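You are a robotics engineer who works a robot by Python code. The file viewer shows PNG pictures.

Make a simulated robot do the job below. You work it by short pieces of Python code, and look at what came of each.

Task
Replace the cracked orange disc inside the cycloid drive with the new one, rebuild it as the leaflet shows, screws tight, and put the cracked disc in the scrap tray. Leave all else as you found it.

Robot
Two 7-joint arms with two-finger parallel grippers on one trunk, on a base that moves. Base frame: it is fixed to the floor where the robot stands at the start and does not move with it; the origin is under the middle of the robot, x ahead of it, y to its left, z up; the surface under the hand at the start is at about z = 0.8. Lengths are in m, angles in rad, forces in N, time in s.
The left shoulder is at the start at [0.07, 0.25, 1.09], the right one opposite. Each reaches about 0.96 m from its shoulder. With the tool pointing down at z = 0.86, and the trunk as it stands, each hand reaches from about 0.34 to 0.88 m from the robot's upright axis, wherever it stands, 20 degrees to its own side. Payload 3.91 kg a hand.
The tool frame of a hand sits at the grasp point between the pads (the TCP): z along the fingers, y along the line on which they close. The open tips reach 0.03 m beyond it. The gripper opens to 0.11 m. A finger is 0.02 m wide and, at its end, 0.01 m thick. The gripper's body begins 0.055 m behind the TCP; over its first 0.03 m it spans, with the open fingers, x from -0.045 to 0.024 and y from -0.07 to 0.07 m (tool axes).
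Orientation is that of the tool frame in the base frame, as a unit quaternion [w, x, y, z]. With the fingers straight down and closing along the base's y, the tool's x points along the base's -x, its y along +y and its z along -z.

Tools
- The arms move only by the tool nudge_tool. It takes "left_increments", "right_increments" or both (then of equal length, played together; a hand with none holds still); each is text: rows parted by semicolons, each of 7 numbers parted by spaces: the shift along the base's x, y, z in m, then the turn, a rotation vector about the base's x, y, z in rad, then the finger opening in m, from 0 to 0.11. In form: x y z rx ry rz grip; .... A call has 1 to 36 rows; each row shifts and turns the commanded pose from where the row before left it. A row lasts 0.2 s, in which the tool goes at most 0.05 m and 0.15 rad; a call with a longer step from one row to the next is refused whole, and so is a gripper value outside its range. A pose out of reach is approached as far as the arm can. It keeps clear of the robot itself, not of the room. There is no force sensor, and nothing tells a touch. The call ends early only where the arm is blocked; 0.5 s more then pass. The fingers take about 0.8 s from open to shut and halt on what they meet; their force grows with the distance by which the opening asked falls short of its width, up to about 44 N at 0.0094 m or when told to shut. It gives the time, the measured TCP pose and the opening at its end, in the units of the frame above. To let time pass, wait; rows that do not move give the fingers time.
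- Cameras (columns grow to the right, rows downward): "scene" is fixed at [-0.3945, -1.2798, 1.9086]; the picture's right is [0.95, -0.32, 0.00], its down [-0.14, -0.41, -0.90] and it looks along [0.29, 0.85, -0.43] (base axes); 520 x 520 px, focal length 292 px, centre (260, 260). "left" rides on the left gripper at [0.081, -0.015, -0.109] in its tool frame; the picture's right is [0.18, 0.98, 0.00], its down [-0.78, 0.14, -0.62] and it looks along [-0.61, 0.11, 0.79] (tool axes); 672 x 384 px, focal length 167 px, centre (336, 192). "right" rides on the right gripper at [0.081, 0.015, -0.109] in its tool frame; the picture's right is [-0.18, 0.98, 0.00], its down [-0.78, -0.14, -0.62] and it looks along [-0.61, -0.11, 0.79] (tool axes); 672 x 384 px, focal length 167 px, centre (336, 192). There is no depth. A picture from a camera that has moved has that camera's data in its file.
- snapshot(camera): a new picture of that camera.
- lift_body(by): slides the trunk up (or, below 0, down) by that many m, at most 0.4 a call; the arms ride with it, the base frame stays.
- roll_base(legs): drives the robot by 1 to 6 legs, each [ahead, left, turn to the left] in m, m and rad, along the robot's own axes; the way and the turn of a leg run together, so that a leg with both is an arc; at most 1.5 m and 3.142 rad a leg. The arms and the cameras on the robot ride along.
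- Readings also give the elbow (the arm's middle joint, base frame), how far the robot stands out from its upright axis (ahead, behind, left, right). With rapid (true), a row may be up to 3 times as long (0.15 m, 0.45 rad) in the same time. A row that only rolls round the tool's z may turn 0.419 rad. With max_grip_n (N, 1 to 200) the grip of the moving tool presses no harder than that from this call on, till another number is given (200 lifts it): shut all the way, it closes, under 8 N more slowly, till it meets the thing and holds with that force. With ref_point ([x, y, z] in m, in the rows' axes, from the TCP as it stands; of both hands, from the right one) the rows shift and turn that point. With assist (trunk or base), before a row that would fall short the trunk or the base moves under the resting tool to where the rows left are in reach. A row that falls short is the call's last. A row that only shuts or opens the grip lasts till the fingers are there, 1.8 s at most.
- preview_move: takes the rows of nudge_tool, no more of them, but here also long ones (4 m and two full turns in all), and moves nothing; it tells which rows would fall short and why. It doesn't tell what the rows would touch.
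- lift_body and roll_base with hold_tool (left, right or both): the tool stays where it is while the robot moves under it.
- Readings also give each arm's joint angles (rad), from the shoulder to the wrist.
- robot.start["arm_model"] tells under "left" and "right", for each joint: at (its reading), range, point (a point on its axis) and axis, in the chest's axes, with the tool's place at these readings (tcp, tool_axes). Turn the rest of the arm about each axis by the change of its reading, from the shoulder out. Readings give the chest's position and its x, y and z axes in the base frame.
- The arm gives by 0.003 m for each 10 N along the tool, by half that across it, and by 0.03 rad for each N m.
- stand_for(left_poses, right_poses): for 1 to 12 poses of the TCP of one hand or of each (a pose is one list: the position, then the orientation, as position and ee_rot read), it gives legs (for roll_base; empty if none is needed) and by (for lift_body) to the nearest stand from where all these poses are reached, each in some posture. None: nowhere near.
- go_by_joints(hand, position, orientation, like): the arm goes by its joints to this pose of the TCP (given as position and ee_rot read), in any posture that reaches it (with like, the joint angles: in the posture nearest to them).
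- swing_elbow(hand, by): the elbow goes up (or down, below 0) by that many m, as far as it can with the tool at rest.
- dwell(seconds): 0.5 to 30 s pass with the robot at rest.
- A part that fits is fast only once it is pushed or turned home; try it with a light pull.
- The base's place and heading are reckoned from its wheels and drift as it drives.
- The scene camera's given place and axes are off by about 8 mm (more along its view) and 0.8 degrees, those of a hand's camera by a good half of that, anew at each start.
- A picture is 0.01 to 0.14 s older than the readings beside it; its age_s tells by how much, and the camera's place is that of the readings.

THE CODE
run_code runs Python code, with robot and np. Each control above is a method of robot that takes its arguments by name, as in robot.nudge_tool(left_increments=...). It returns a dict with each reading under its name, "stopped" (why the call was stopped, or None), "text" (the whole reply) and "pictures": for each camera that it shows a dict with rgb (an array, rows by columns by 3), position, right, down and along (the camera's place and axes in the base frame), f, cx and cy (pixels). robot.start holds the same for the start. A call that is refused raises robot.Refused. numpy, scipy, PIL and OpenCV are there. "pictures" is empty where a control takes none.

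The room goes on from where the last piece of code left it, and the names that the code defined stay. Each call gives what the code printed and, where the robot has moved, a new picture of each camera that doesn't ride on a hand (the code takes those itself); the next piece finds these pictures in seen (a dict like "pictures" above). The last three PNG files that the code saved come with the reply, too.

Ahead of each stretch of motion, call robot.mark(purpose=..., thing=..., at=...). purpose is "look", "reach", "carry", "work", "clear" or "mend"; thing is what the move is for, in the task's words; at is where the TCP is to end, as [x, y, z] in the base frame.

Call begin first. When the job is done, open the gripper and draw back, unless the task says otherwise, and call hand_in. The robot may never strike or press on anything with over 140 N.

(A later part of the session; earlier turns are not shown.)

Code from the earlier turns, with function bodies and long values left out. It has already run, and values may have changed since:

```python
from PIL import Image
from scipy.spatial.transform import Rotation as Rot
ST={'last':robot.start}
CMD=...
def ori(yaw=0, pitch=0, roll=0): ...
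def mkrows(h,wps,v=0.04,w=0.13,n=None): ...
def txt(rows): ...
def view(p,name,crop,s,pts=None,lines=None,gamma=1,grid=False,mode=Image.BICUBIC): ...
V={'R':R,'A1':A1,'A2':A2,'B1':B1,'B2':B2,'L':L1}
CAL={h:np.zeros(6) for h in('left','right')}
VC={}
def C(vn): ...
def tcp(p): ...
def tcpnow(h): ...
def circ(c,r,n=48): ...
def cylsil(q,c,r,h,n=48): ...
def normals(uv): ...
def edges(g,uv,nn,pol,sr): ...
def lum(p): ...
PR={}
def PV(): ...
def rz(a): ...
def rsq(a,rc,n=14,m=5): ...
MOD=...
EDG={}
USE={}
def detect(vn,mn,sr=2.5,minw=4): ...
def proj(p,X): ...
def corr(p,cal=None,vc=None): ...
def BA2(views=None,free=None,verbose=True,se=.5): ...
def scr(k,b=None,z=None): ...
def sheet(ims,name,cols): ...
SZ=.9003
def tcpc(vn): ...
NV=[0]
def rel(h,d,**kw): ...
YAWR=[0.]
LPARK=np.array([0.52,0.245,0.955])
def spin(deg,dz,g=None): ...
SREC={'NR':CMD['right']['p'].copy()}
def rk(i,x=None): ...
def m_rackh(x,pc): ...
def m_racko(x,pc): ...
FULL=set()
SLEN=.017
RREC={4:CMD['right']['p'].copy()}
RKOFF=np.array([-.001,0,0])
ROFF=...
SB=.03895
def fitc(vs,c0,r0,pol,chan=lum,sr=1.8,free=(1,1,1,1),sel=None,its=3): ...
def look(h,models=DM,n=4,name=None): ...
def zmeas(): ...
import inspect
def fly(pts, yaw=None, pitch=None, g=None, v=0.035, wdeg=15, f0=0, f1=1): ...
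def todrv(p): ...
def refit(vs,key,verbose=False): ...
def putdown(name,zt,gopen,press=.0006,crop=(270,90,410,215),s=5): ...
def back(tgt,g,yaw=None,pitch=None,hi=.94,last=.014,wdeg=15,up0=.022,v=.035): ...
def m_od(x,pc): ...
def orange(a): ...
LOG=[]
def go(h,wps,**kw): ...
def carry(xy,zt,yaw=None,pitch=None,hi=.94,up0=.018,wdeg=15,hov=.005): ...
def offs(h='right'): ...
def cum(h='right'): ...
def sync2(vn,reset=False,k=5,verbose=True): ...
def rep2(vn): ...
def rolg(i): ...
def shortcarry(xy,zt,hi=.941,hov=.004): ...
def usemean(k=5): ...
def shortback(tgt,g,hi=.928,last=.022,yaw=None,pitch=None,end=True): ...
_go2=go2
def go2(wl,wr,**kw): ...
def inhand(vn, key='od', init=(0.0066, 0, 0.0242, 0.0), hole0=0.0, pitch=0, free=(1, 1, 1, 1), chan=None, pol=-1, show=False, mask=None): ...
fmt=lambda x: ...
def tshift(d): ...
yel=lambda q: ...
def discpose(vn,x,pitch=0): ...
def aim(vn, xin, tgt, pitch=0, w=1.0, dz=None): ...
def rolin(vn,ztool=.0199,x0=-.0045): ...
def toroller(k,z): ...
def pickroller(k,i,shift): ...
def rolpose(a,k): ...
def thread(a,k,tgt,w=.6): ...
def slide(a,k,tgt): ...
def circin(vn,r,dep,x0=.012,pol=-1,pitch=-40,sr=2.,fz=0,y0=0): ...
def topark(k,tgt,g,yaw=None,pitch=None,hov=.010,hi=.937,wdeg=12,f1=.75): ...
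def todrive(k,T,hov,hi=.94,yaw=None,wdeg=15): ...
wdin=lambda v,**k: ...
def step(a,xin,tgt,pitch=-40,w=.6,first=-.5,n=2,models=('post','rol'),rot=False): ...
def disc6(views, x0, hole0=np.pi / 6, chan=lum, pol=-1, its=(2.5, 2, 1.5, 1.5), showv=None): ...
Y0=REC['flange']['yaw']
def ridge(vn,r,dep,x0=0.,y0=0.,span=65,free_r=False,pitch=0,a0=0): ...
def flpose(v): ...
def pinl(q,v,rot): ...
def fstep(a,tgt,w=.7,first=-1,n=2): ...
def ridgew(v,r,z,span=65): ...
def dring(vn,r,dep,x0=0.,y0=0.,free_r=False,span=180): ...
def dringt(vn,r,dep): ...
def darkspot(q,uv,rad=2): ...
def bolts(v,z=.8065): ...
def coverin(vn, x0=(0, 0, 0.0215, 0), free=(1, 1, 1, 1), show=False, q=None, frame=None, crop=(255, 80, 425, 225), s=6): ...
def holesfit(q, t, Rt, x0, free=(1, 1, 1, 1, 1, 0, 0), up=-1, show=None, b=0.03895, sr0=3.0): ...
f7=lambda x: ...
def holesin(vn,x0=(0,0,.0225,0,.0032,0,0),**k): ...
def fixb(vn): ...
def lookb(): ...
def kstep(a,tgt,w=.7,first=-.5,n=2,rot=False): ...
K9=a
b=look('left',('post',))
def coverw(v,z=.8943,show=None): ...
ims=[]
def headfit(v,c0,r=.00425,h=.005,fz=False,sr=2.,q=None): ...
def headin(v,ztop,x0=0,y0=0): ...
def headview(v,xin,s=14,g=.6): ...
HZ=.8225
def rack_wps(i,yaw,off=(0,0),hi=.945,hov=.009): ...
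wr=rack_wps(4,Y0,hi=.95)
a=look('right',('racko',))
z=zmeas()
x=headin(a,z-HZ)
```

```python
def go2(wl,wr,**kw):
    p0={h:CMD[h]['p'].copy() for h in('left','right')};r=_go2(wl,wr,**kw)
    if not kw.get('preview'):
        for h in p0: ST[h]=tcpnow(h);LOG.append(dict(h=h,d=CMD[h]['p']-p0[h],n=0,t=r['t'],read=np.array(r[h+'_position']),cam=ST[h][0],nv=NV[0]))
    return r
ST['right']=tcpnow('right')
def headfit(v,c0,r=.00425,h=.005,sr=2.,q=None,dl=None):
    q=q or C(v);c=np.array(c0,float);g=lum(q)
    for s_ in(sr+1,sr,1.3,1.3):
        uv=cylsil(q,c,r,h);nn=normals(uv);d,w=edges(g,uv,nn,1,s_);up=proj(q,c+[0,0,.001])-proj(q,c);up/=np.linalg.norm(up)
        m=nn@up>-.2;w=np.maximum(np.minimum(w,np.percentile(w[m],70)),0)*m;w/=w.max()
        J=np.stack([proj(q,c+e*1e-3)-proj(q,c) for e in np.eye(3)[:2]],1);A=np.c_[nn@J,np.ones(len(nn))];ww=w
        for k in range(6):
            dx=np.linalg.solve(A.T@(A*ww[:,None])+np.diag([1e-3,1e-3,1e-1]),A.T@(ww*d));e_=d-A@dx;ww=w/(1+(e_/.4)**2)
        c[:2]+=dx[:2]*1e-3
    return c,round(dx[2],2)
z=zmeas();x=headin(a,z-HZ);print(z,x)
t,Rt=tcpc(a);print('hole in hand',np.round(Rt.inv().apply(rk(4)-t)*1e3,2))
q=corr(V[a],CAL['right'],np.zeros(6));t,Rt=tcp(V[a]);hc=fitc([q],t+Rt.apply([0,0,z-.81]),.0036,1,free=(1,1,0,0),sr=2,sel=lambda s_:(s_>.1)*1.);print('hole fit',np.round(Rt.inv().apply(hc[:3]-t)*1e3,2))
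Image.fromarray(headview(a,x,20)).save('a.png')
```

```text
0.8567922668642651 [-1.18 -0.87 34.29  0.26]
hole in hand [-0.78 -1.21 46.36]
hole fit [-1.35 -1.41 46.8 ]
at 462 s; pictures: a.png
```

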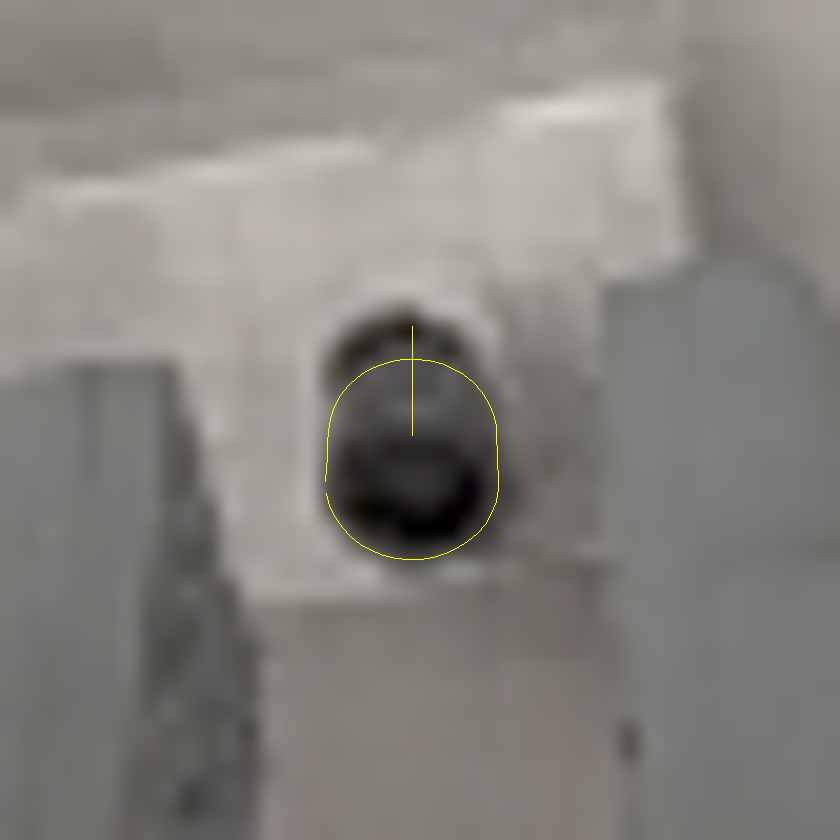

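```python
def pinch(x,ztop=24.5):
    dz=x[2]-ztop
    go('right',[rel('right',tshift([x[0]*.9,x[1]*.9,dz*.5]),n=1),rel('right',tshift([x[0]*.9,x[1]*.9,dz]),n=1,g=.014)],quiet=True)
    a=look('right',('racko',));z=(zmeas()*2+tcpc(a)[0][2])/3;x=headin(a,z-HZ);print(round(z,4),x)
    assert abs(x[0])<2 and abs(x[1])<2
    go('right',[rel('right',tshift([x[0]*.8,x[1]*.8,(x[2]-ztop)*.5]),g=.002,n=1),dict(n=3)])
    a=look('right',('racko',));z=(zmeas()*2+tcpc(a)[0][2])/3;x=headin(a,z-HZ);print(round(z,4),x)
    return a,x
a,XSC=pinch(x)
Image.fromarray(headview(a,XSC,20)).save('a.png')
```

```text
0.847 [-0.27 -0.02 24.46  0.16]
right t=463.6 tcp [ 0.4098 -0.1452  0.8472] err [-0.8  0.3 -0.2] rot [ 0.05  0.13 -0.02] open 0.0085 q [ 1.46  0.77 -1.59  2.29 -1.7   1.55 -1.72] elb z 1.0473
0.8471 [-1.48 -0.96 24.56 -0.43]
at 464 s; pictures: scene, a.png
```

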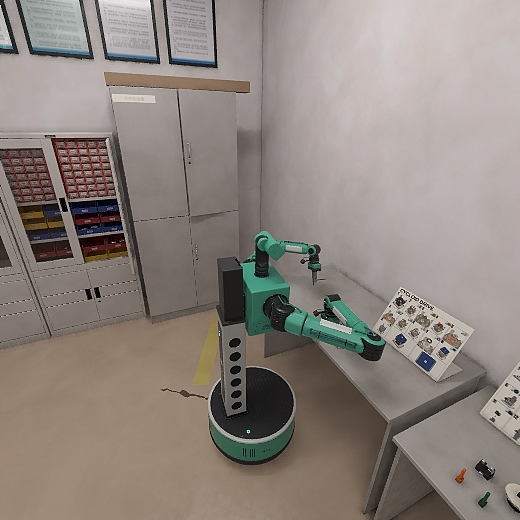

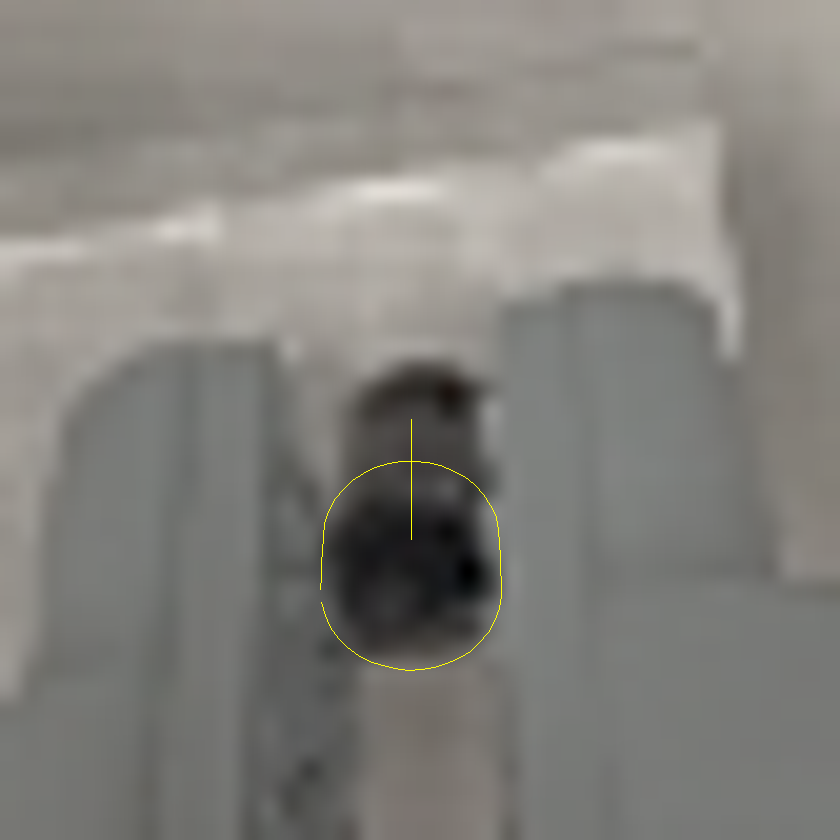

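```python
COVO=np.array([.0004,-.0003,np.radians(-.28)]);EMPTY={'FL','FR','NL','NR'};SG={'FL':(1,1),'FR':(1,-1),'NL':(-1,1),'NR':(-1,-1)}
def covw(p,x): return p@rz(x['drv'][2]+COVO[2]).T+np.r_[x['drv'][:2],0]+rz(x['drv'][2])@[COVO[0],COVO[1],0]
def m_cover(x,pc):
    z,a,rc,t=x['cov'];p,nn=rsq(a,rc);p=covw(p+[0,0,z],x);nn=nn@rz(x['drv'][2]+COVO[2]).T
    face=((pc-p)*nn).sum(1)>0;p[:,2]-=t*face;return p,nn,np.ones(len(p),bool)
def m_boss(x,pc):
    z,r=x['boss'];nn=circ([0,0,0],1,40);p=nn*r+covw(np.array([0,0,z]),x);d=pc-p;face=(d*nn).sum(1)/d[:,2]>.2;return p,nn,face
def m_holes(x,pc):
    u=circ([0,0,0],1,20);p=np.vstack([covw(np.array([s[0]*.03895,s[1]*.03895,.8943]),x)+u*.00368 for s in SG.values()]);return p,-np.vstack([u]*4),np.repeat([k in EMPTY for k in SG],20)
MOD['cover']=(m_cover,)+MOD['cover'][1:];MOD['boss']=(m_boss,)+MOD['boss'][1:];MOD['holes']=(m_holes,lambda a:a[...,2]-.55*a[...,0],-1,None)
def refitv(v,models):
    for k_ in [k_ for k_ in EDG if k_[0]==v]: EDG.pop(k_)
    VC[v]=np.zeros(6);PR.pop('v'+v,None);USE[v]=list(models)
    for sr in(3,1.5):
        for mn in models: detect(v,mn,sr,minw=6)
        BA2(views=[v],free=[],verbose=False)
    return todrv(tcpc(v)[0])*1e3
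ref=todrv(tcpc(K9)[0])*1e3;V['k9b']=V[K9]
for ms in(('holes',),('cover','boss'),('boss',),('holes','boss'),('holes','cover','boss')): print(ms,(refitv('k9b',ms)-ref).round(2))
def to_hole(k,yaw,ztop):
    T=np.r_[scr(k)[:2],.8943+.0025+.017+ztop];p0=CMD['right']['p'].copy()
    robot.mark(purpose='carry',thing='cover screw',at=list(scr(k)+[0,0,ztop+.004]))
    up=p0+[0,0,.016];CMD['right']['p']=up;hi=.962 if k=='FL' else .955 if k!='NR' else .95
    wp=[dict(p=up,n=1)]+fly([p0+[0,0,.05],np.r_[p0[:2]*.8+T[:2]*.2,hi-.025],np.r_[p0[:2]*.5+T[:2]*.5,hi],np.r_[p0[:2]*.1+T[:2]*.9,hi],T+[0,0,.012]],yaw=yaw,v=.033)+[dict(p=T,n=2)]
    CMD['right']['p']=p0;go('right',wp,rapid=True)
usemean(5);ZT=.0246
to_hole('FL',62,ZT)
EMPTY.discard('FL')
a=look('right',('holes','cover','boss'));b=look('left',('cover','boss'));sync2(a,True);rep2(a)
def holeview(a,b,k,x,name='a.png'):
    q=C(a);t,Rt=tcpc(a);hd=t+Rt.apply([x[0],x[1],x[2]]);tip=t+Rt.apply([x[0],x[1],x[2]+.017]);hc=covw(np.array([SG[k][0]*.03895,SG[k][1]*.03895,.8943]),PV())
    ls=lambda q:[cylsil(q,hd,.00425,.005),cylsil(q,hd-[0,0,.005],.0025,.012),proj(q,circ(hc,.0035))]
    ims=[np.array(view(q,None,(320,148,352,180),17,gamma=.5,lines=l_)) for l_ in(None,ls(q))]
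    if b:
        qb=C(b);u0=proj(qb,hc).astype(int);ims+=[np.array(view(qb,None,(u0[0]-26,u0[1]-16,u0[0]+6,u0[1]+16),17,gamma=.6,lines=l_)) for l_ in(None,ls(qb))]
    sheet(ims,name,2);print('tip-post',np.round((tip-scr(k))[:2]*1e3,2),'tip z',round(tip[2]*1e3,2),'head z',round(hd[2]*1e3,2))
holeview(a,b,'FL',[-.0005,-.0001,ZT])
```

```text
('holes',) [-0.04 -0.11 -0.56]
('cover', 'boss') [-0.02  0.51 -0.68]
('boss',) [-0.11  0.3  -0.29]
('holes', 'boss') [-0.04 -0.04 -0.55]
('holes', 'cover', 'boss') [-0.03  0.21 -0.63]
right t=466.5 tcp [0.553  0.0232 0.9388] err [0.7 1.9 0.4] rot [ 0.1   0.13 -0.05] open 0.0085 q [ 1.58  0.27 -1.48  1.66 -1.56  1.66 -2.84] elb z 1.0965
offset now-mean [0. 0. 0.] n 1
r317 tips(drv) [ 39.95  41.72 907.57] yaw 146.18 z axis lean [-0.13  0.12] vc [ 0.1  0.9 -1.2]
tip-post [1.01 3.28] tip z 895.97 head z 912.97
at 466 s; pictures: scene, a.png
```

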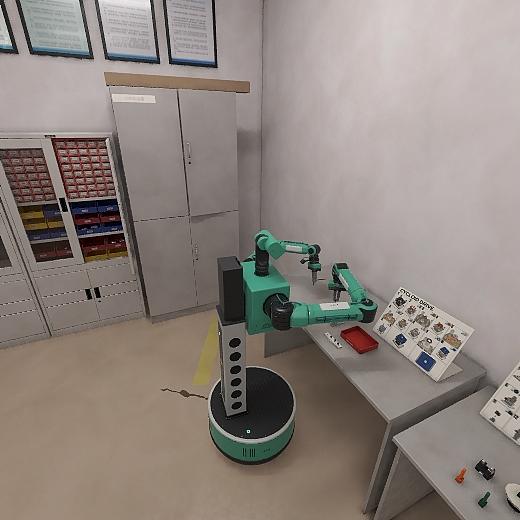

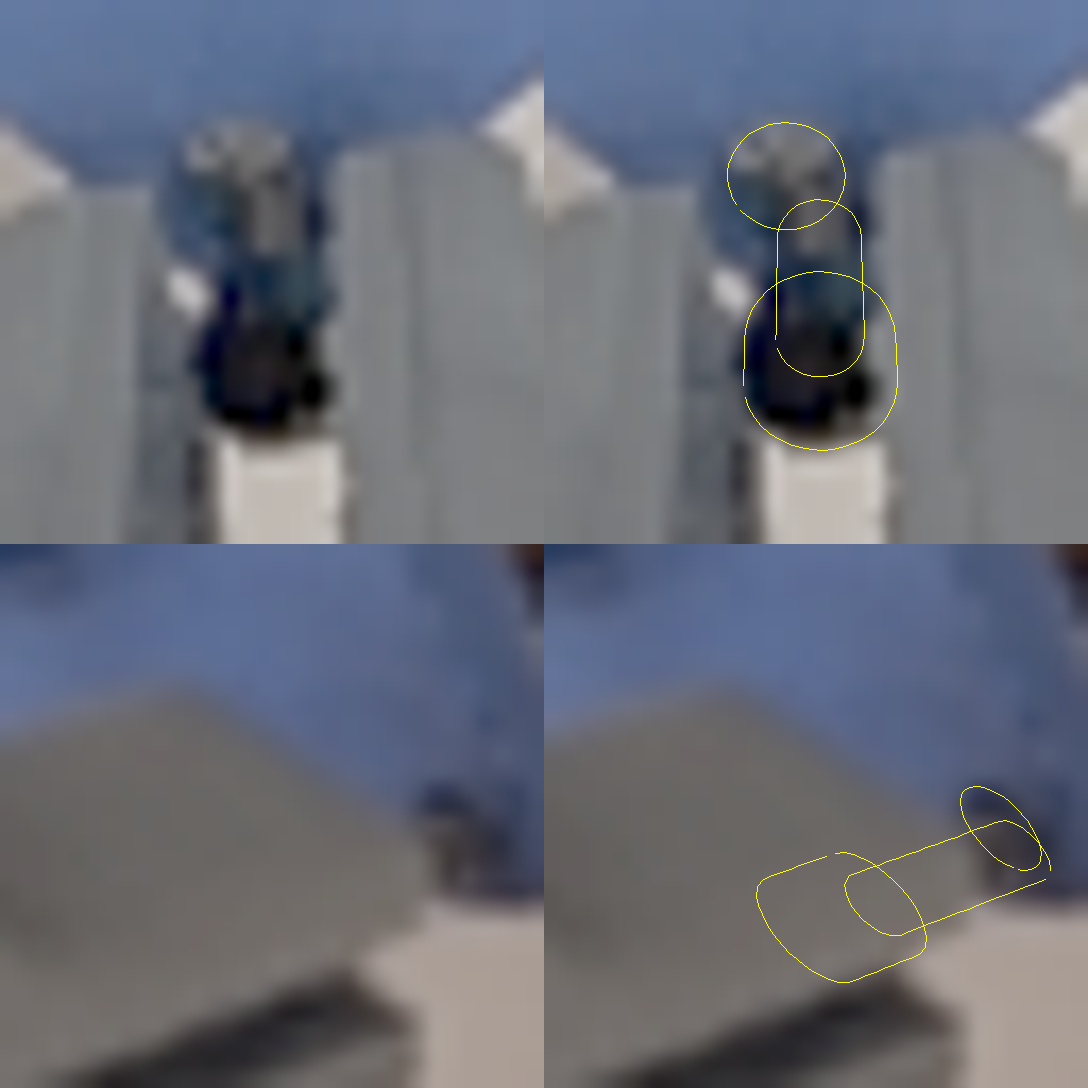

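```python
XS_=[.00035,-.0001,ZT];HM=('holes','cover','boss')
def tipoff(a,k,x):
    t,Rt=tcpc(a);return (t+Rt.apply([x[0],x[1],x[2]+.017])-np.r_[scr(k)[:2],.8943])*1e3
e=tipoff(a,'FL',XS_);print(e)
go('right',[rel('right',[-e[0]*.85,-e[1]*.85,-.3],n=2)])
a=look('right',HM);b=look('left',('cover','boss'));sync2(a);holeview(a,b,'FL',XS_)
```

```text
[0.6133 2.5259 1.6688]
right t=467.2 tcp [0.5523 0.0207 0.9362] err [-0.3 -1.2 -1.1] rot [ 0.26  0.23 -0.03] open 0.0085 q [ 1.58  0.28 -1.48  1.66 -1.56  1.66 -2.84] elb z 1.0934
offset now-mean [-0.09 -0.72 -0.63] n 2
tip-post [-0.15 -0.95] tip z 894.41 head z 911.41
at 467 s; pictures: scene, a.png
```

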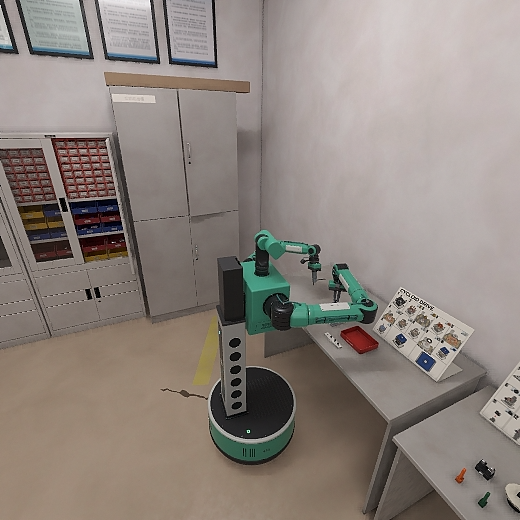

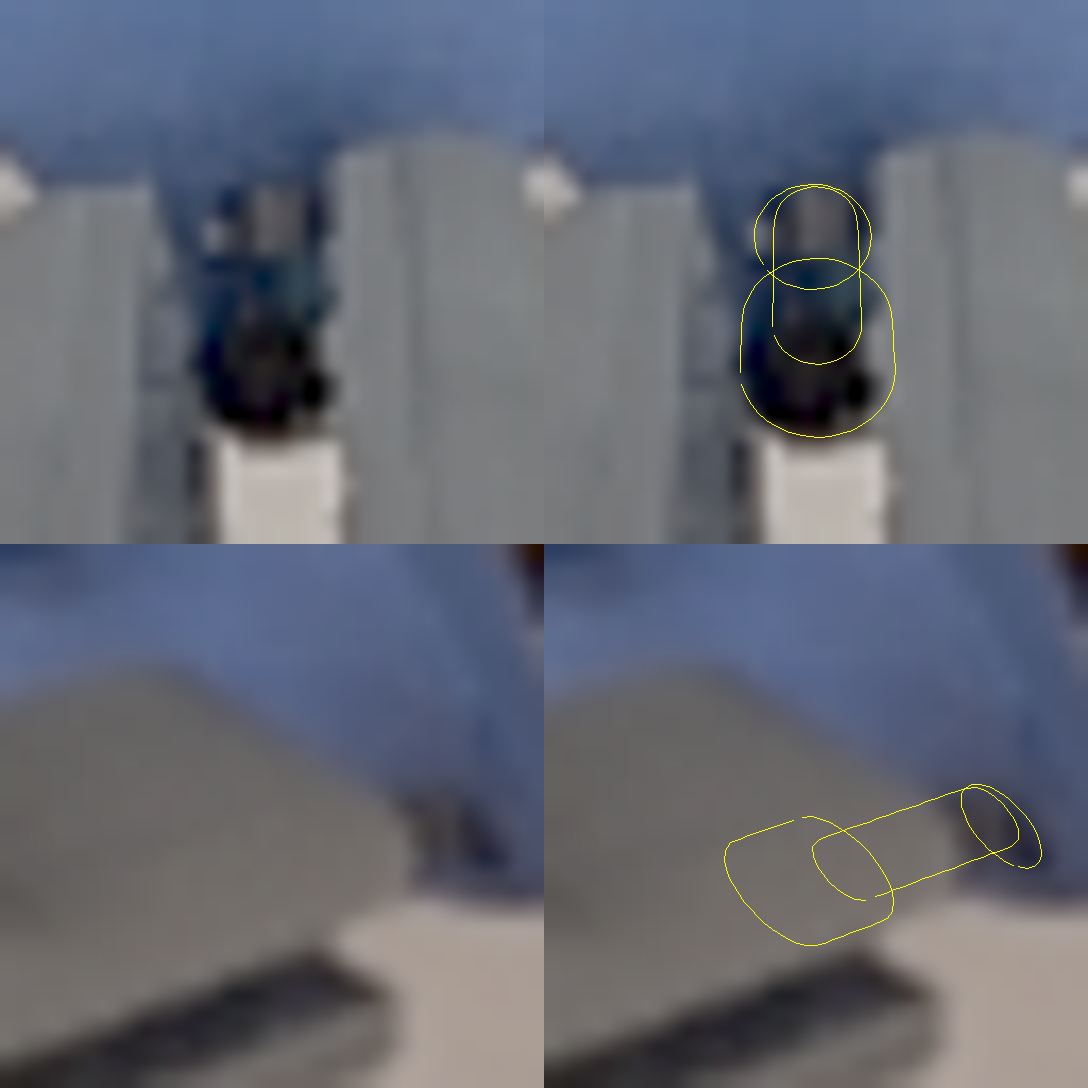

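```python
import inspect
a=look('right',HM);b=look('left',('cover','boss'));holeview(a,b,'FL',XS_);print(XS_,CMD['right'],YAWR)
```

```text
tip-post [-0.15 -0.96] tip z 894.43 head z 911.43
[0.00035, -0.0001, 0.0246] {'p': array([0.5525, 0.0212, 0.9366]), 'R': Rotation.from_matrix(array([[-0.4695, -0.8829,  0.    ],
                            [-0.8829,  0.4695,  0.    ],
                            [-0.    ,  0.    , -1.    ]])), 'g': 0.002} [62]
at 467 s; pictures: a.png
```

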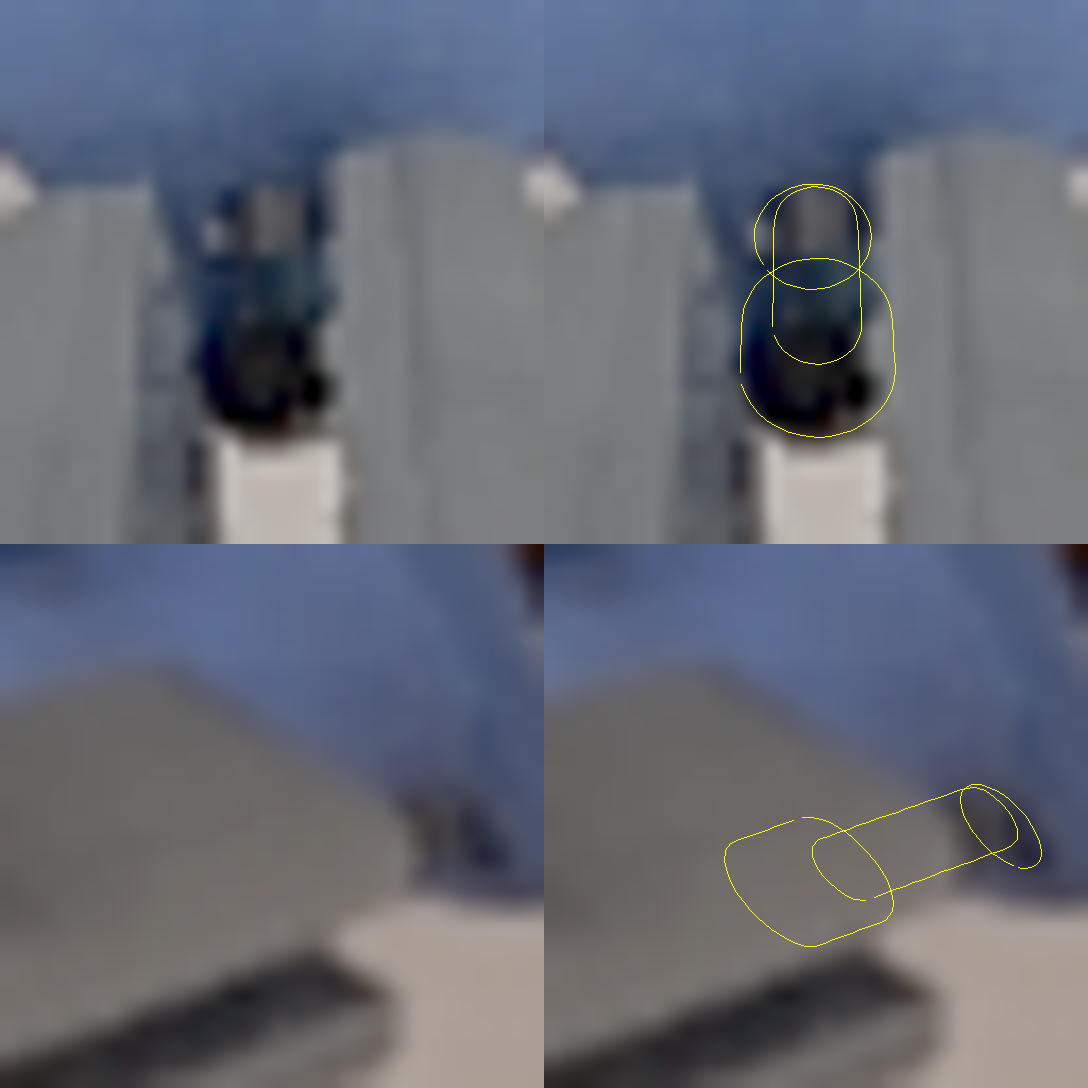

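```python
robot.mark(purpose='carry',thing='cover screw',at=list(scr('FL')+[0,0,.0285]))
go('right',[rel('right',[.15,.6,-2],n=1),rel('right',[.15,.7,-7.3],n=2),dict(n=1)])
a=look('right',HM);b=look('left',('cover','boss'));holeview(a,b,'FL',XS_);sync2(a);print(zmeas(),ST['move']['right_opening'])
```

```text
right t=468.2 tcp [0.5524 0.022  0.9299] err [-0.2  0.1  0.6] rot [ 0.08  0.16 -0.03] open 0.0085 q [ 1.57  0.27 -1.48  1.66 -1.56  1.66 -2.84] elb z 1.093
tip-post [0.2  0.87] tip z 888.77 head z 905.77
offset now-mean [0.04 0.35 0.69] n 3
0.9304732688660109 0.0085
at 468 s; pictures: scene, a.png
```

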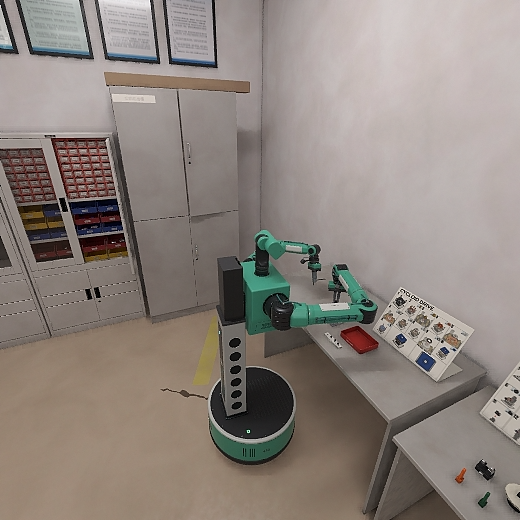

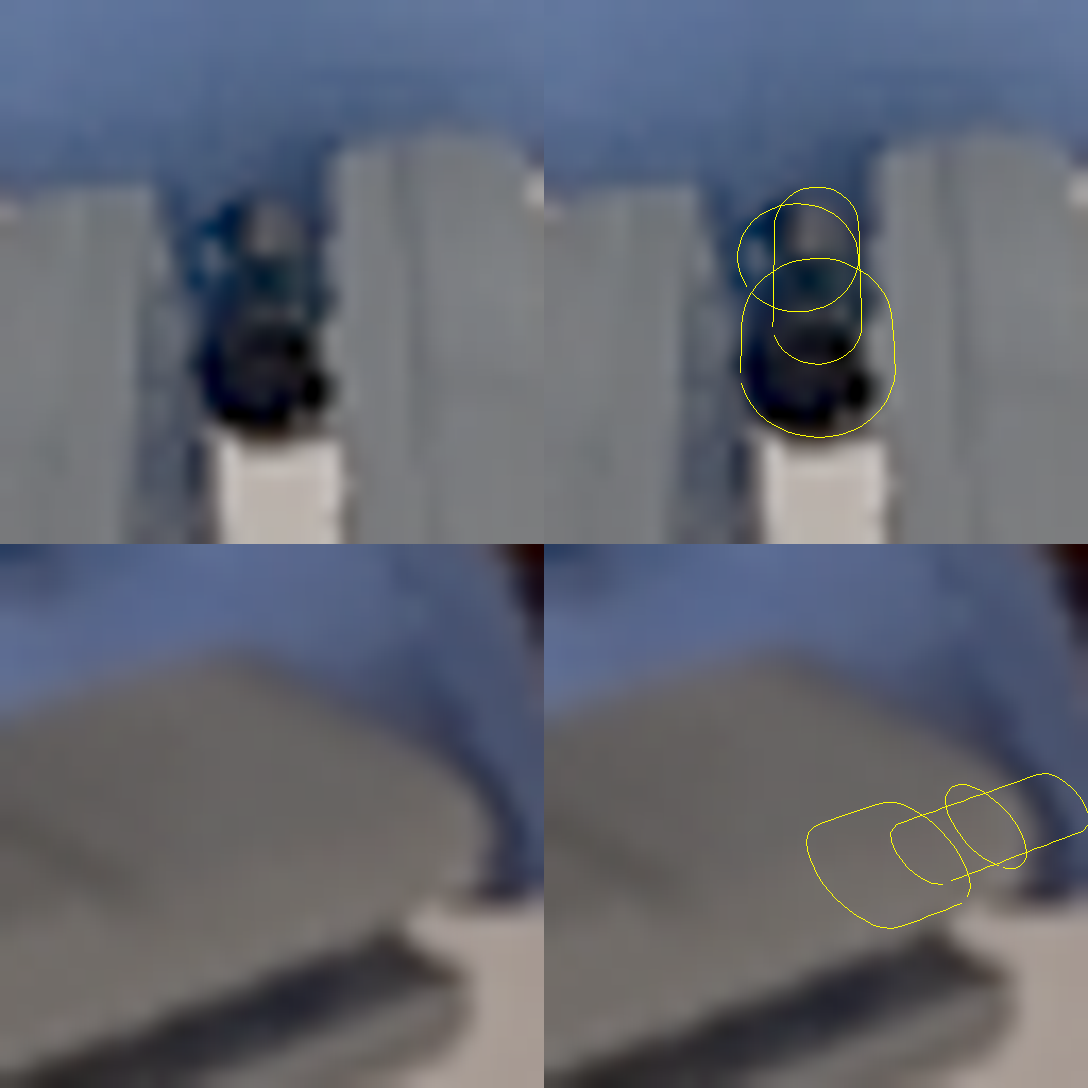

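```python
go('right',[rel('right',[-.1,-.4,-2.4],n=2),dict(n=1)])
a=look('right',HM);b=look('left',('cover','boss'));holeview(a,b,'FL',XS_);sync2(a);print(zmeas(),ST['move']['right_opening'],ST['right'][0],CMD['right']['p'])
```

```text
right t=468.9 tcp [0.552  0.0221 0.928 ] err [-0.6  0.4  0.7] rot [ 0.15  0.18 -0.04] open 0.0084 q [ 1.57  0.28 -1.48  1.66 -1.57  1.65 -2.84] elb z 1.0896
tip-post [0.44 0.12] tip z 886.24 head z 903.24
offset now-mean [ 0.29 -0.03  0.41] n 4
0.9281055689222568 0.0084 [0.552  0.0221 0.928 ] [0.5526 0.0217 0.9274]
at 469 s; pictures: scene, a.png
```

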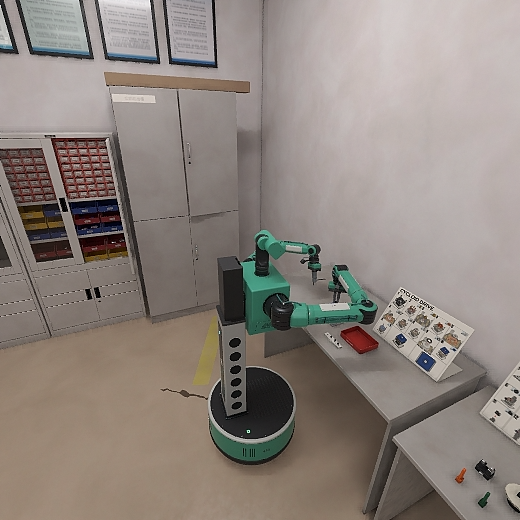

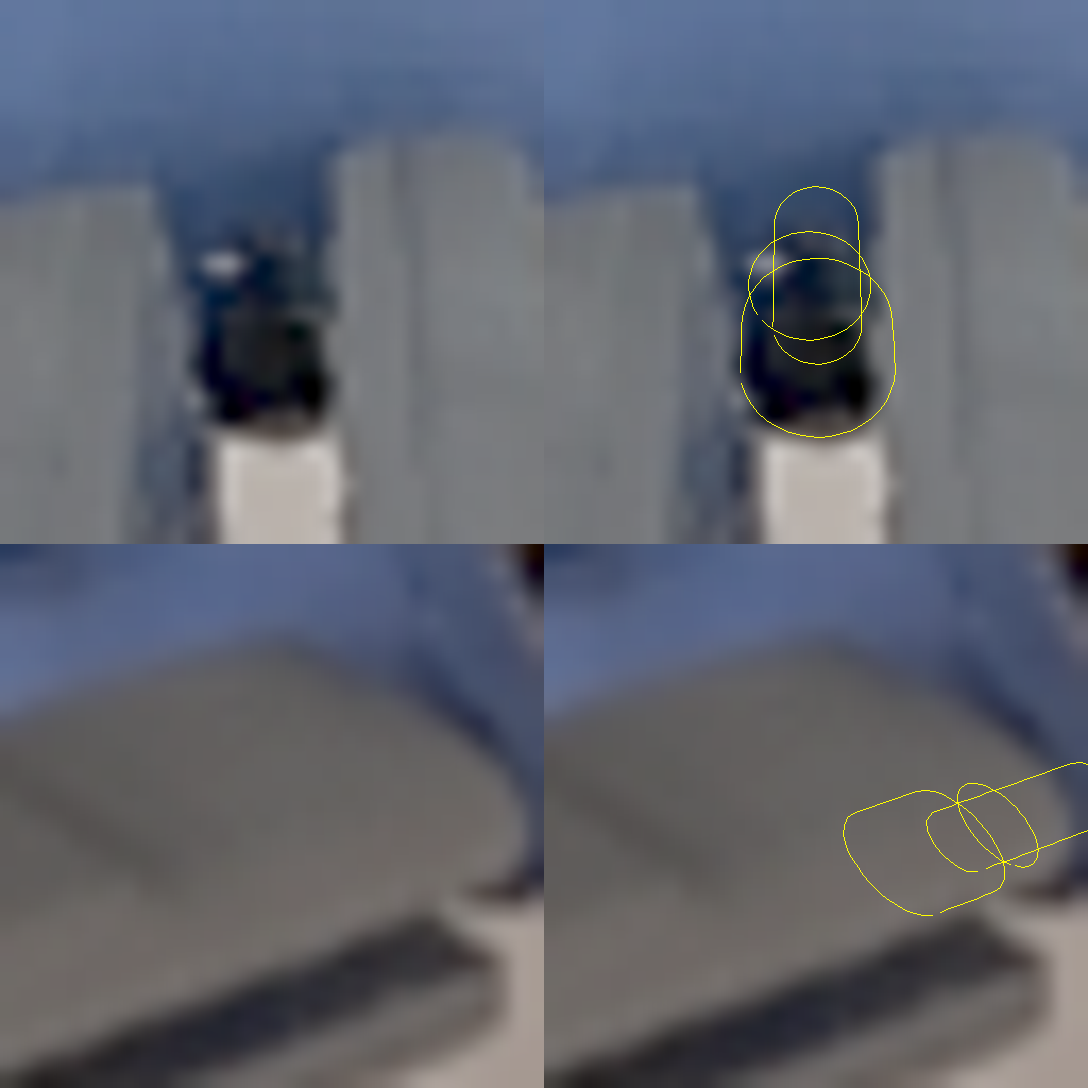

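```python
y0=YAWR[0];wp=spin(-317,-.0014);rows,_=mkrows('right',wp);print(robot.preview_move(right_increments=txt(rows),rapid=True)['text'][:400] if False else robot.preview_move(right_increments=txt(rows))['text'][:600]);YAWR[0]=y0
```

```text
every row is in reach
at 469 s; pictures: scene
```

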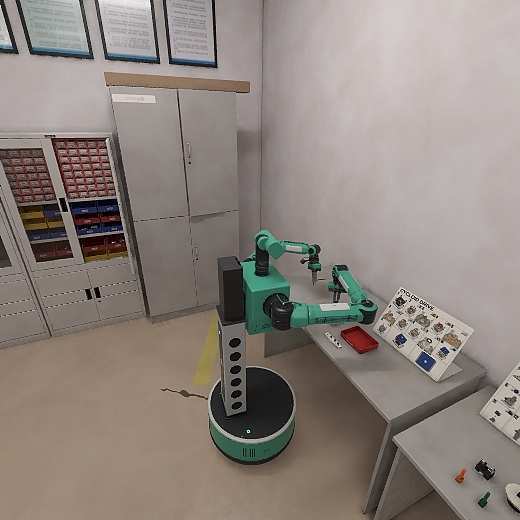

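```python
robot.mark(purpose='work',thing='cover screw (screw in)',at=list(scr('FL')+[0,0,.0265]))
CMD['right']['p']=CMD['right']['p']+[-.0002,0,0]
go('right',spin(-317,-.0014),rapid=True)
a=look('right',HM);b=look('left',('cover','boss'));holeview(a,b,'FL',XS_);print(zmeas(),ST['move']['right_opening'],ST['right'][0],CMD['right']['p'],tcpc(a)[0]-scr('FL'))
```

```text
right t=472.2 tcp [0.5519 0.0224 0.9269] err [-0.6  0.7  0.9] rot [-0.04 -0.02 -0.07] open 0.0085 q [ 1.56  0.28 -1.48  1.66 -1.58  1.66  2.7 ] elb z 1.0878
tip-post [-0.07  0.31] tip z 884.96 head z 901.96
0.9272232619075673 0.0085 [0.5519 0.0224 0.9269] [0.5524 0.0217 0.926 ] [-0.0003  0.0007  0.0263]
at 472 s; pictures: scene, a.png
```

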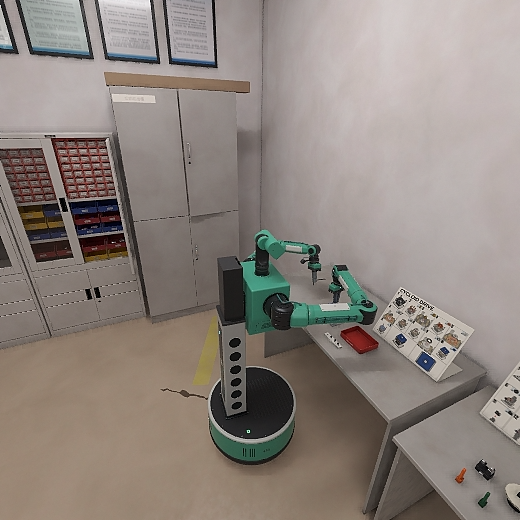

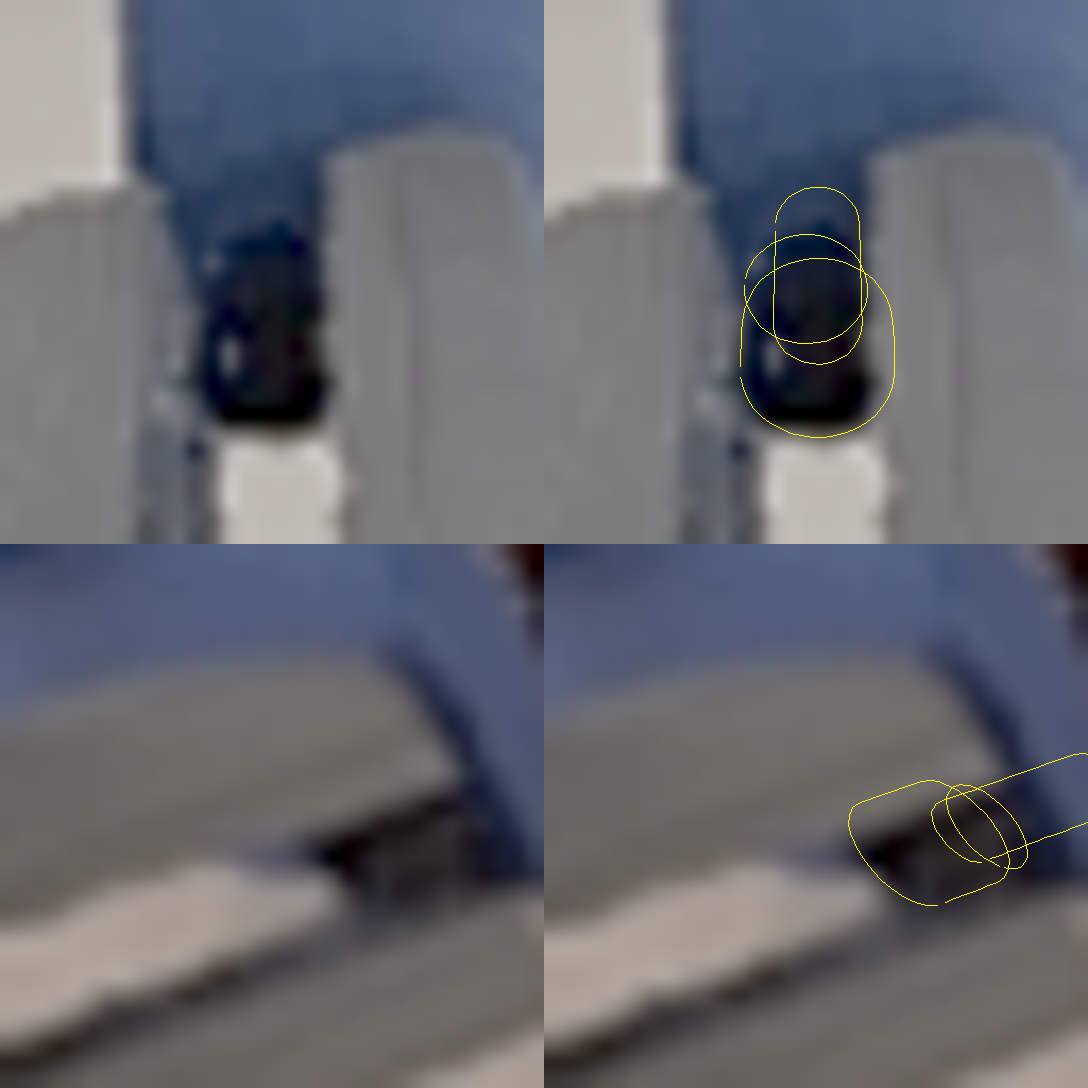

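```python
go('right',[dict(g=.016,n=1)]+spin(317,.0004),rapid=True)
a=look('right',HM);b=look('left',('cover','boss'))
def headview2(a,b,k,dzs=(0,),name='a.png'):
    qa,qb=C(a),C(b);u0=proj(qb,scr(k)).astype(int);ims=[]
    for l in(False,True):
        ims.append(np.array(view(qa,None,(318,146,354,182),15,gamma=.5,lines=[cylsil(qa,scr(k)+[0,0,d],.00425,.005) for d in dzs] if l else None)))
    for l in(False,True):
        ims.append(np.array(view(qb,None,(u0[0]-20,u0[1]-18,u0[0]+16,u0[1]+18),15,gamma=.6,lines=[cylsil(qb,scr(k)+[0,0,d],.00425,.005) for d in dzs] if l else None)))
    sheet(ims,name,2)
headview2(a,b,'FL',(.002,)); print(tcpc(a)[0]-scr('FL'),zmeas())
```

```text
right t=475.8 tcp [0.5512 0.0216 0.9273] err [-1.3 -0.1  0.8] rot [-0.09  0.14 -0.05] open 0.0163 q [ 1.56  0.28 -1.48  1.66 -1.58  1.66 -2.83] elb z 1.0858
[ 0.0001 -0.0003  0.0265] 0.9273353458887865
at 476 s; pictures: scene, a.png
```

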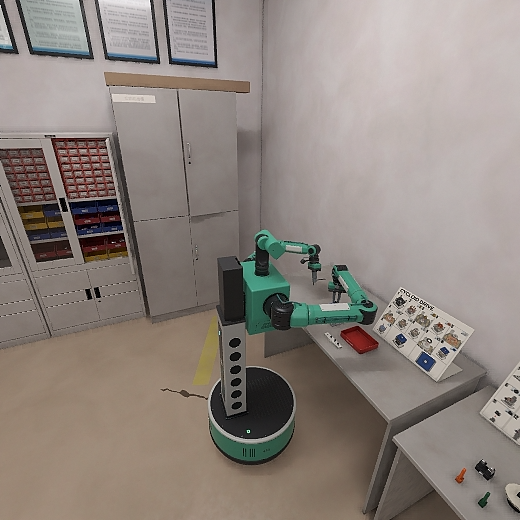

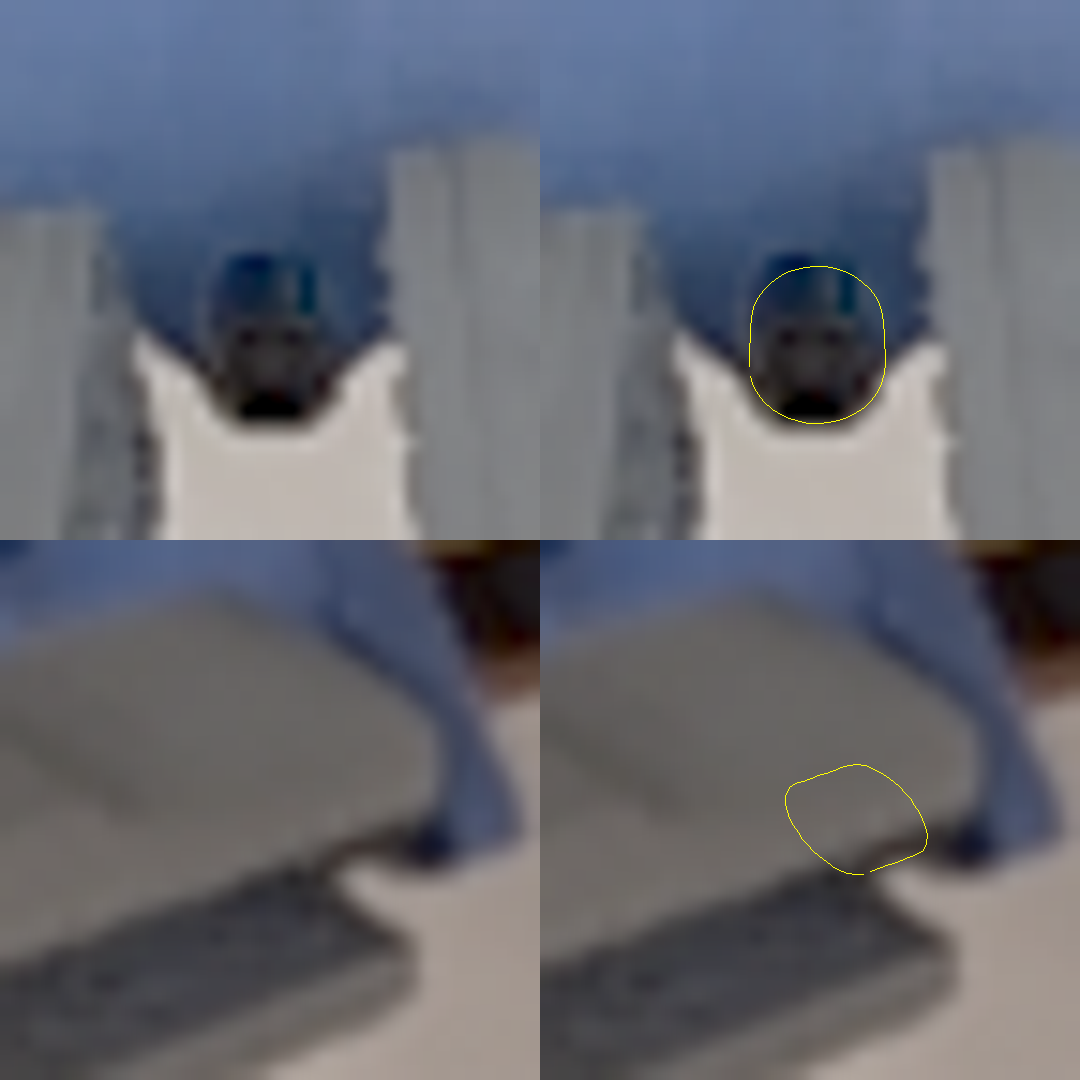

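```python
def headz(v,k):
    q=C(v);c=scr(k)+[0,0,.0015];g=lum(q)
    for s_ in(3,2,1.3,1.3):
        uv=cylsil(q,c,.00425,.005);nn=normals(uv);d,w=edges(g,uv,nn,1,s_);up=proj(q,c+[0,0,.001])-proj(q,c);un=up/np.linalg.norm(up)
        m=nn@un>.75;w=np.maximum(w,0)*m
        c[2]+=1e-3*np.sum(w*d*(nn@up))/np.sum(w*(nn@up)**2)
    return round((c[2]-SZ)*1e3,2)
def yawerr(h='right'):
    r=ST['move'];q=r[h+'_ee_rot'];R_=Rot.from_quat([q[1],q[2],q[3],q[0]]);return np.round((R_*CMD[h]['R'].inv()).as_rotvec(degrees=True),2)
print(headz(a,'FL'))
def stroke(k,y0,y1,first=False,c=(0,0,0),dz=-.0007,up=.0007):
    wp=[]
    if not first:
        p=CMD['right']['p'].copy();wp+=[dict(g=.016,n=1)];m=int(np.ceil((y0-YAWR[0])/24.2));ys=YAWR[0]
        wp+=[dict(p=p+(np.array(c)*1e-3+[0,0,up])*j/m,R=ori(ys+(y0-ys)*j/m),n=1) for j in range(1,m+1)];p=wp[-1]['p']
    else: p=CMD['right']['p']+np.array(c)*1e-3;y0=YAWR[0]
    wp+=[dict(p=p,g=.003,n=1),dict(n=1)];m=int(np.ceil((y0-y1)/24.2))
    wp+=[dict(p=p+[0,0,dz*j/m],R=ori(y0+(y1-y0)*j/m),n=1) for j in range(1,m+1)];YAWR[0]=y1
    go('right',wp,rapid=True,quiet=True)
    a=look('right',HM,n=3);e=(tcpc(a)[0]-scr(k))*1e3
    print('t',ST['move']['t'],'tcp-screw',e.round(1),'zm',round((zmeas()-SZ)*1e3,1),'open',ST['move']['right_opening'],'rot',yawerr(),'head',headz(a,k),'q7',ST['move']['right_joint angles'][6]);return a,e
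a,e=stroke('FL',62,-255,first=True,c=(0,0,0))
a,e=stroke('FL',62,-255,c=(-e[0]*.5,-e[1]*.5,0))
b=look('left',('cover','boss'));headview2(a,b,'FL',(0,))
```

```text
3.49
t 479.7 tcp-screw [-0.2  0.5 24.9] zm 25.0 open 0.0088 rot [ 0.36 -0.28 -0.05] head 1.49 q7 2.7
t 486.7 tcp-screw [-0.1  0.5 25. ] zm 26.0 open 0.0088 rot [-0.07 -0.09 -0.21] head 1.22 q7 2.698
at 487 s; pictures: scene, a.png
```

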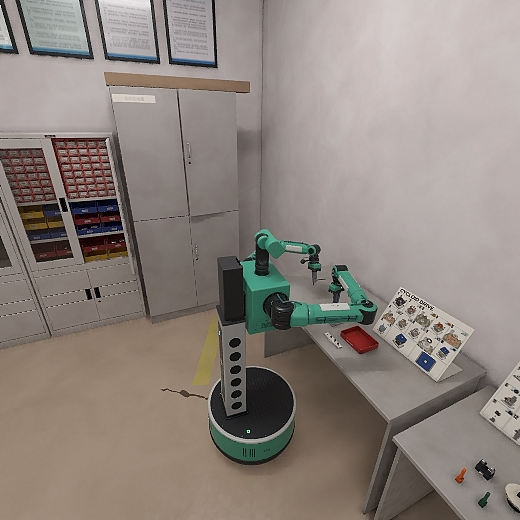

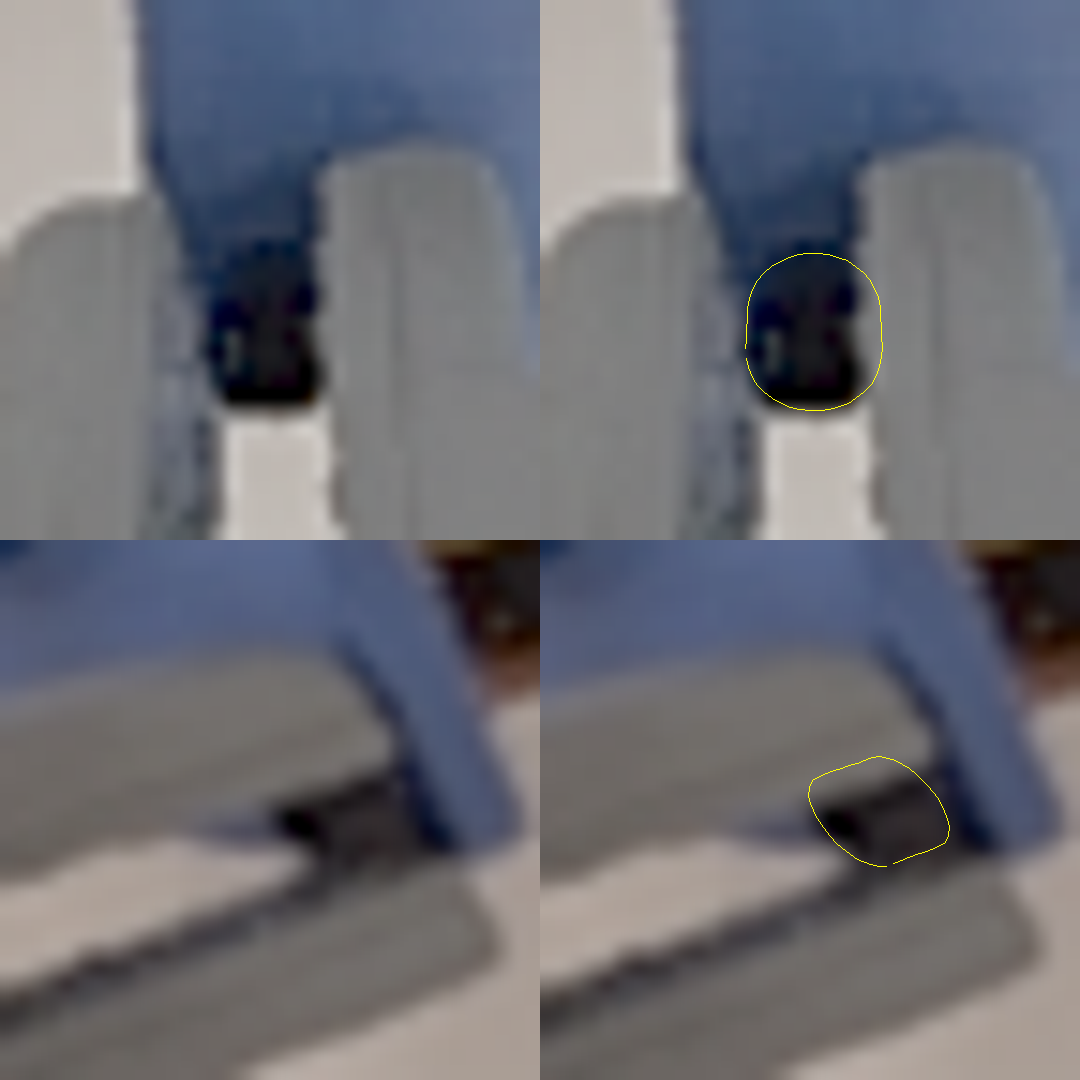

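```python
L=[v for v in V if v.startswith('l') and v[1:].isdigit()]
print(b,len(L))
for v in L:
    t,Rt=tcp(V[v])
    if np.linalg.norm(t-LPARK)<.03 and (int(v[1:])<140 or int(v[1:])>int(b[1:])-25):
        print(v,V[v]['read'].get('t'),[headz(v,k) for k in('FL','FR','NL','NR')])
```

```text
l333 108
l35 74.2 [np.float64(0.36), np.float64(0.08), np.float64(-0.13), np.float64(0.11)]
l37 75.3 [np.float64(0.28), np.float64(0.24), np.float64(-0.39), np.float64(0.3)]
l39 78.5 [np.float64(0.09), np.float64(0.17), np.float64(-0.66), np.float64(2.82)]
l41 82.8 [np.float64(0.56), np.float64(0.07), np.float64(-0.27), np.float64(0.67)]
l42 90.2 [np.float64(0.53), np.float64(0.14), np.float64(-0.29), np.float64(1.49)]
l44 98.4 [np.float64(0.36), np.float64(0.04), np.float64(-0.06), np.float64(2.39)]
l46 102.1 [np.float64(0.62), np.float64(0.05), np.float64(-0.14), np.float64(0.82)]
l48 102.5 [np.float64(0.2), np.float64(-0.14), np.float64(-0.15), np.float64(0.17)]
l54 117.7 [np.float64(0.41), np.float64(-0.1), np.float64(-0.44), np.float64(1.6)]
l56 121.4 [np.float64(0.38), np.float64(0.02), np.float64(-0.3), np.float64(3.32)]
l58 122.2 [np.float64(0.28), np.float64(-0.0), np.float64(-0.31), np.float64(3.43)]
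l60 122.9 [np.float64(0.29), np.float64(0.12), np.float64(-0.23), np.float64(3.13)]
l62 123.6 [np.float64(0.25), np.float64(-0.1), np.float64(-0.27), np.float64(-0.79)]
l65 126.7 [np.float64(-1.67), np.float64(-1.87), np.float64(-2.2), np.float64(1.26)]
code206:6: RuntimeWarning: invalid value encountered in scalar divide
  c[2]+=1e-3*np.sum(w*d*(nn@up))/np.sum(w*(nn@up)**2)
Traceback (most recent call last):
  File "code207", line 6, in <module>
    print(v,V[v]['read'].get('t'),[headz(v,k) for k in('FL','FR','NL','NR')])
                                   ~~~~~^^^^^
  File "code206", line 4, in headz
    uv=cylsil(q,c,.00425,.005);nn=normals(uv);d,w=edges(g,uv,nn,1,s_);up=proj(q,c+[0,0,.001])-proj(q,c);un=up/np.linalg.norm(up)
  File "code30", line 11, in cylsil
    uv=proj(q,np.vstack([circ(c,r),circ(np.array(c)-[0,0,h],r)]));return resamp(uv[ConvexHull(uv).vertices],n)
                                                                                   ~~~~~~~~~~^^^^
ValueError: Points cannot contain NaN
at 487 s; pictures: none, as the robot has not moved
```

```python
def headz(v,k,thr=.75):
    q=C(v);c=scr(k)+[0,0,.0015];g=lum(q)
    for s_ in(3,2,1.3,1.3):
        uv=cylsil(q,c,.00425,.005);nn=normals(uv);d,w=edges(g,uv,nn,1,s_);up=proj(q,c+[0,0,.001])-proj(q,c);un=up/np.linalg.norm(up)
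        m=nn@un>thr;w=np.maximum(w,0)*m
        if w.sum()<=0: return None
        c[2]+=1e-3*np.sum(w*d*(nn@up))/np.sum(w*(nn@up)**2)
    return float(round((c[2]-SZ)*1e3,2))
for v in L[-5:]: print(v,V[v]['read'].get('t'),headz(v,'FL'),headz(v,'FL',.9),np.round(VC.get(v,np.zeros(6))*1e3,1))
ims=[]
for v in ['l35',L[-3],L[-1]]:
    qb=C(v);u0=proj(qb,scr('FL')).astype(int)
    for l in(0,1): ims.append(np.array(view(qb,None,(u0[0]-16,u0[1]-12,u0[0]+16,u0[1]+12),15,gamma=.6,lines=[cylsil(qb,scr('FL'),.00425,.005)] if l else None)))
sheet(ims,'a.png',2)
```

```text
l324 468.2 4.51 0.98 [-0.3 -1.4 -0.3  0.5  0.1 -0.2]
l326 468.9 1.94 -0.93 [-0.3 -1.4 -0.2  0.5  0.  -0.2]
l328 472.2 2.36 2.52 [-0.2 -1.5 -0.2  0.6  0.1 -0.2]
l330 475.8 2.84 2.82 [-0.2 -1.3 -0.2  0.5  0.1 -0.1]
l333 486.7 0.84 4.77 [-0.2 -1.5 -0.1  0.5  0.1 -0.2]
at 487 s; pictures: a.png
```

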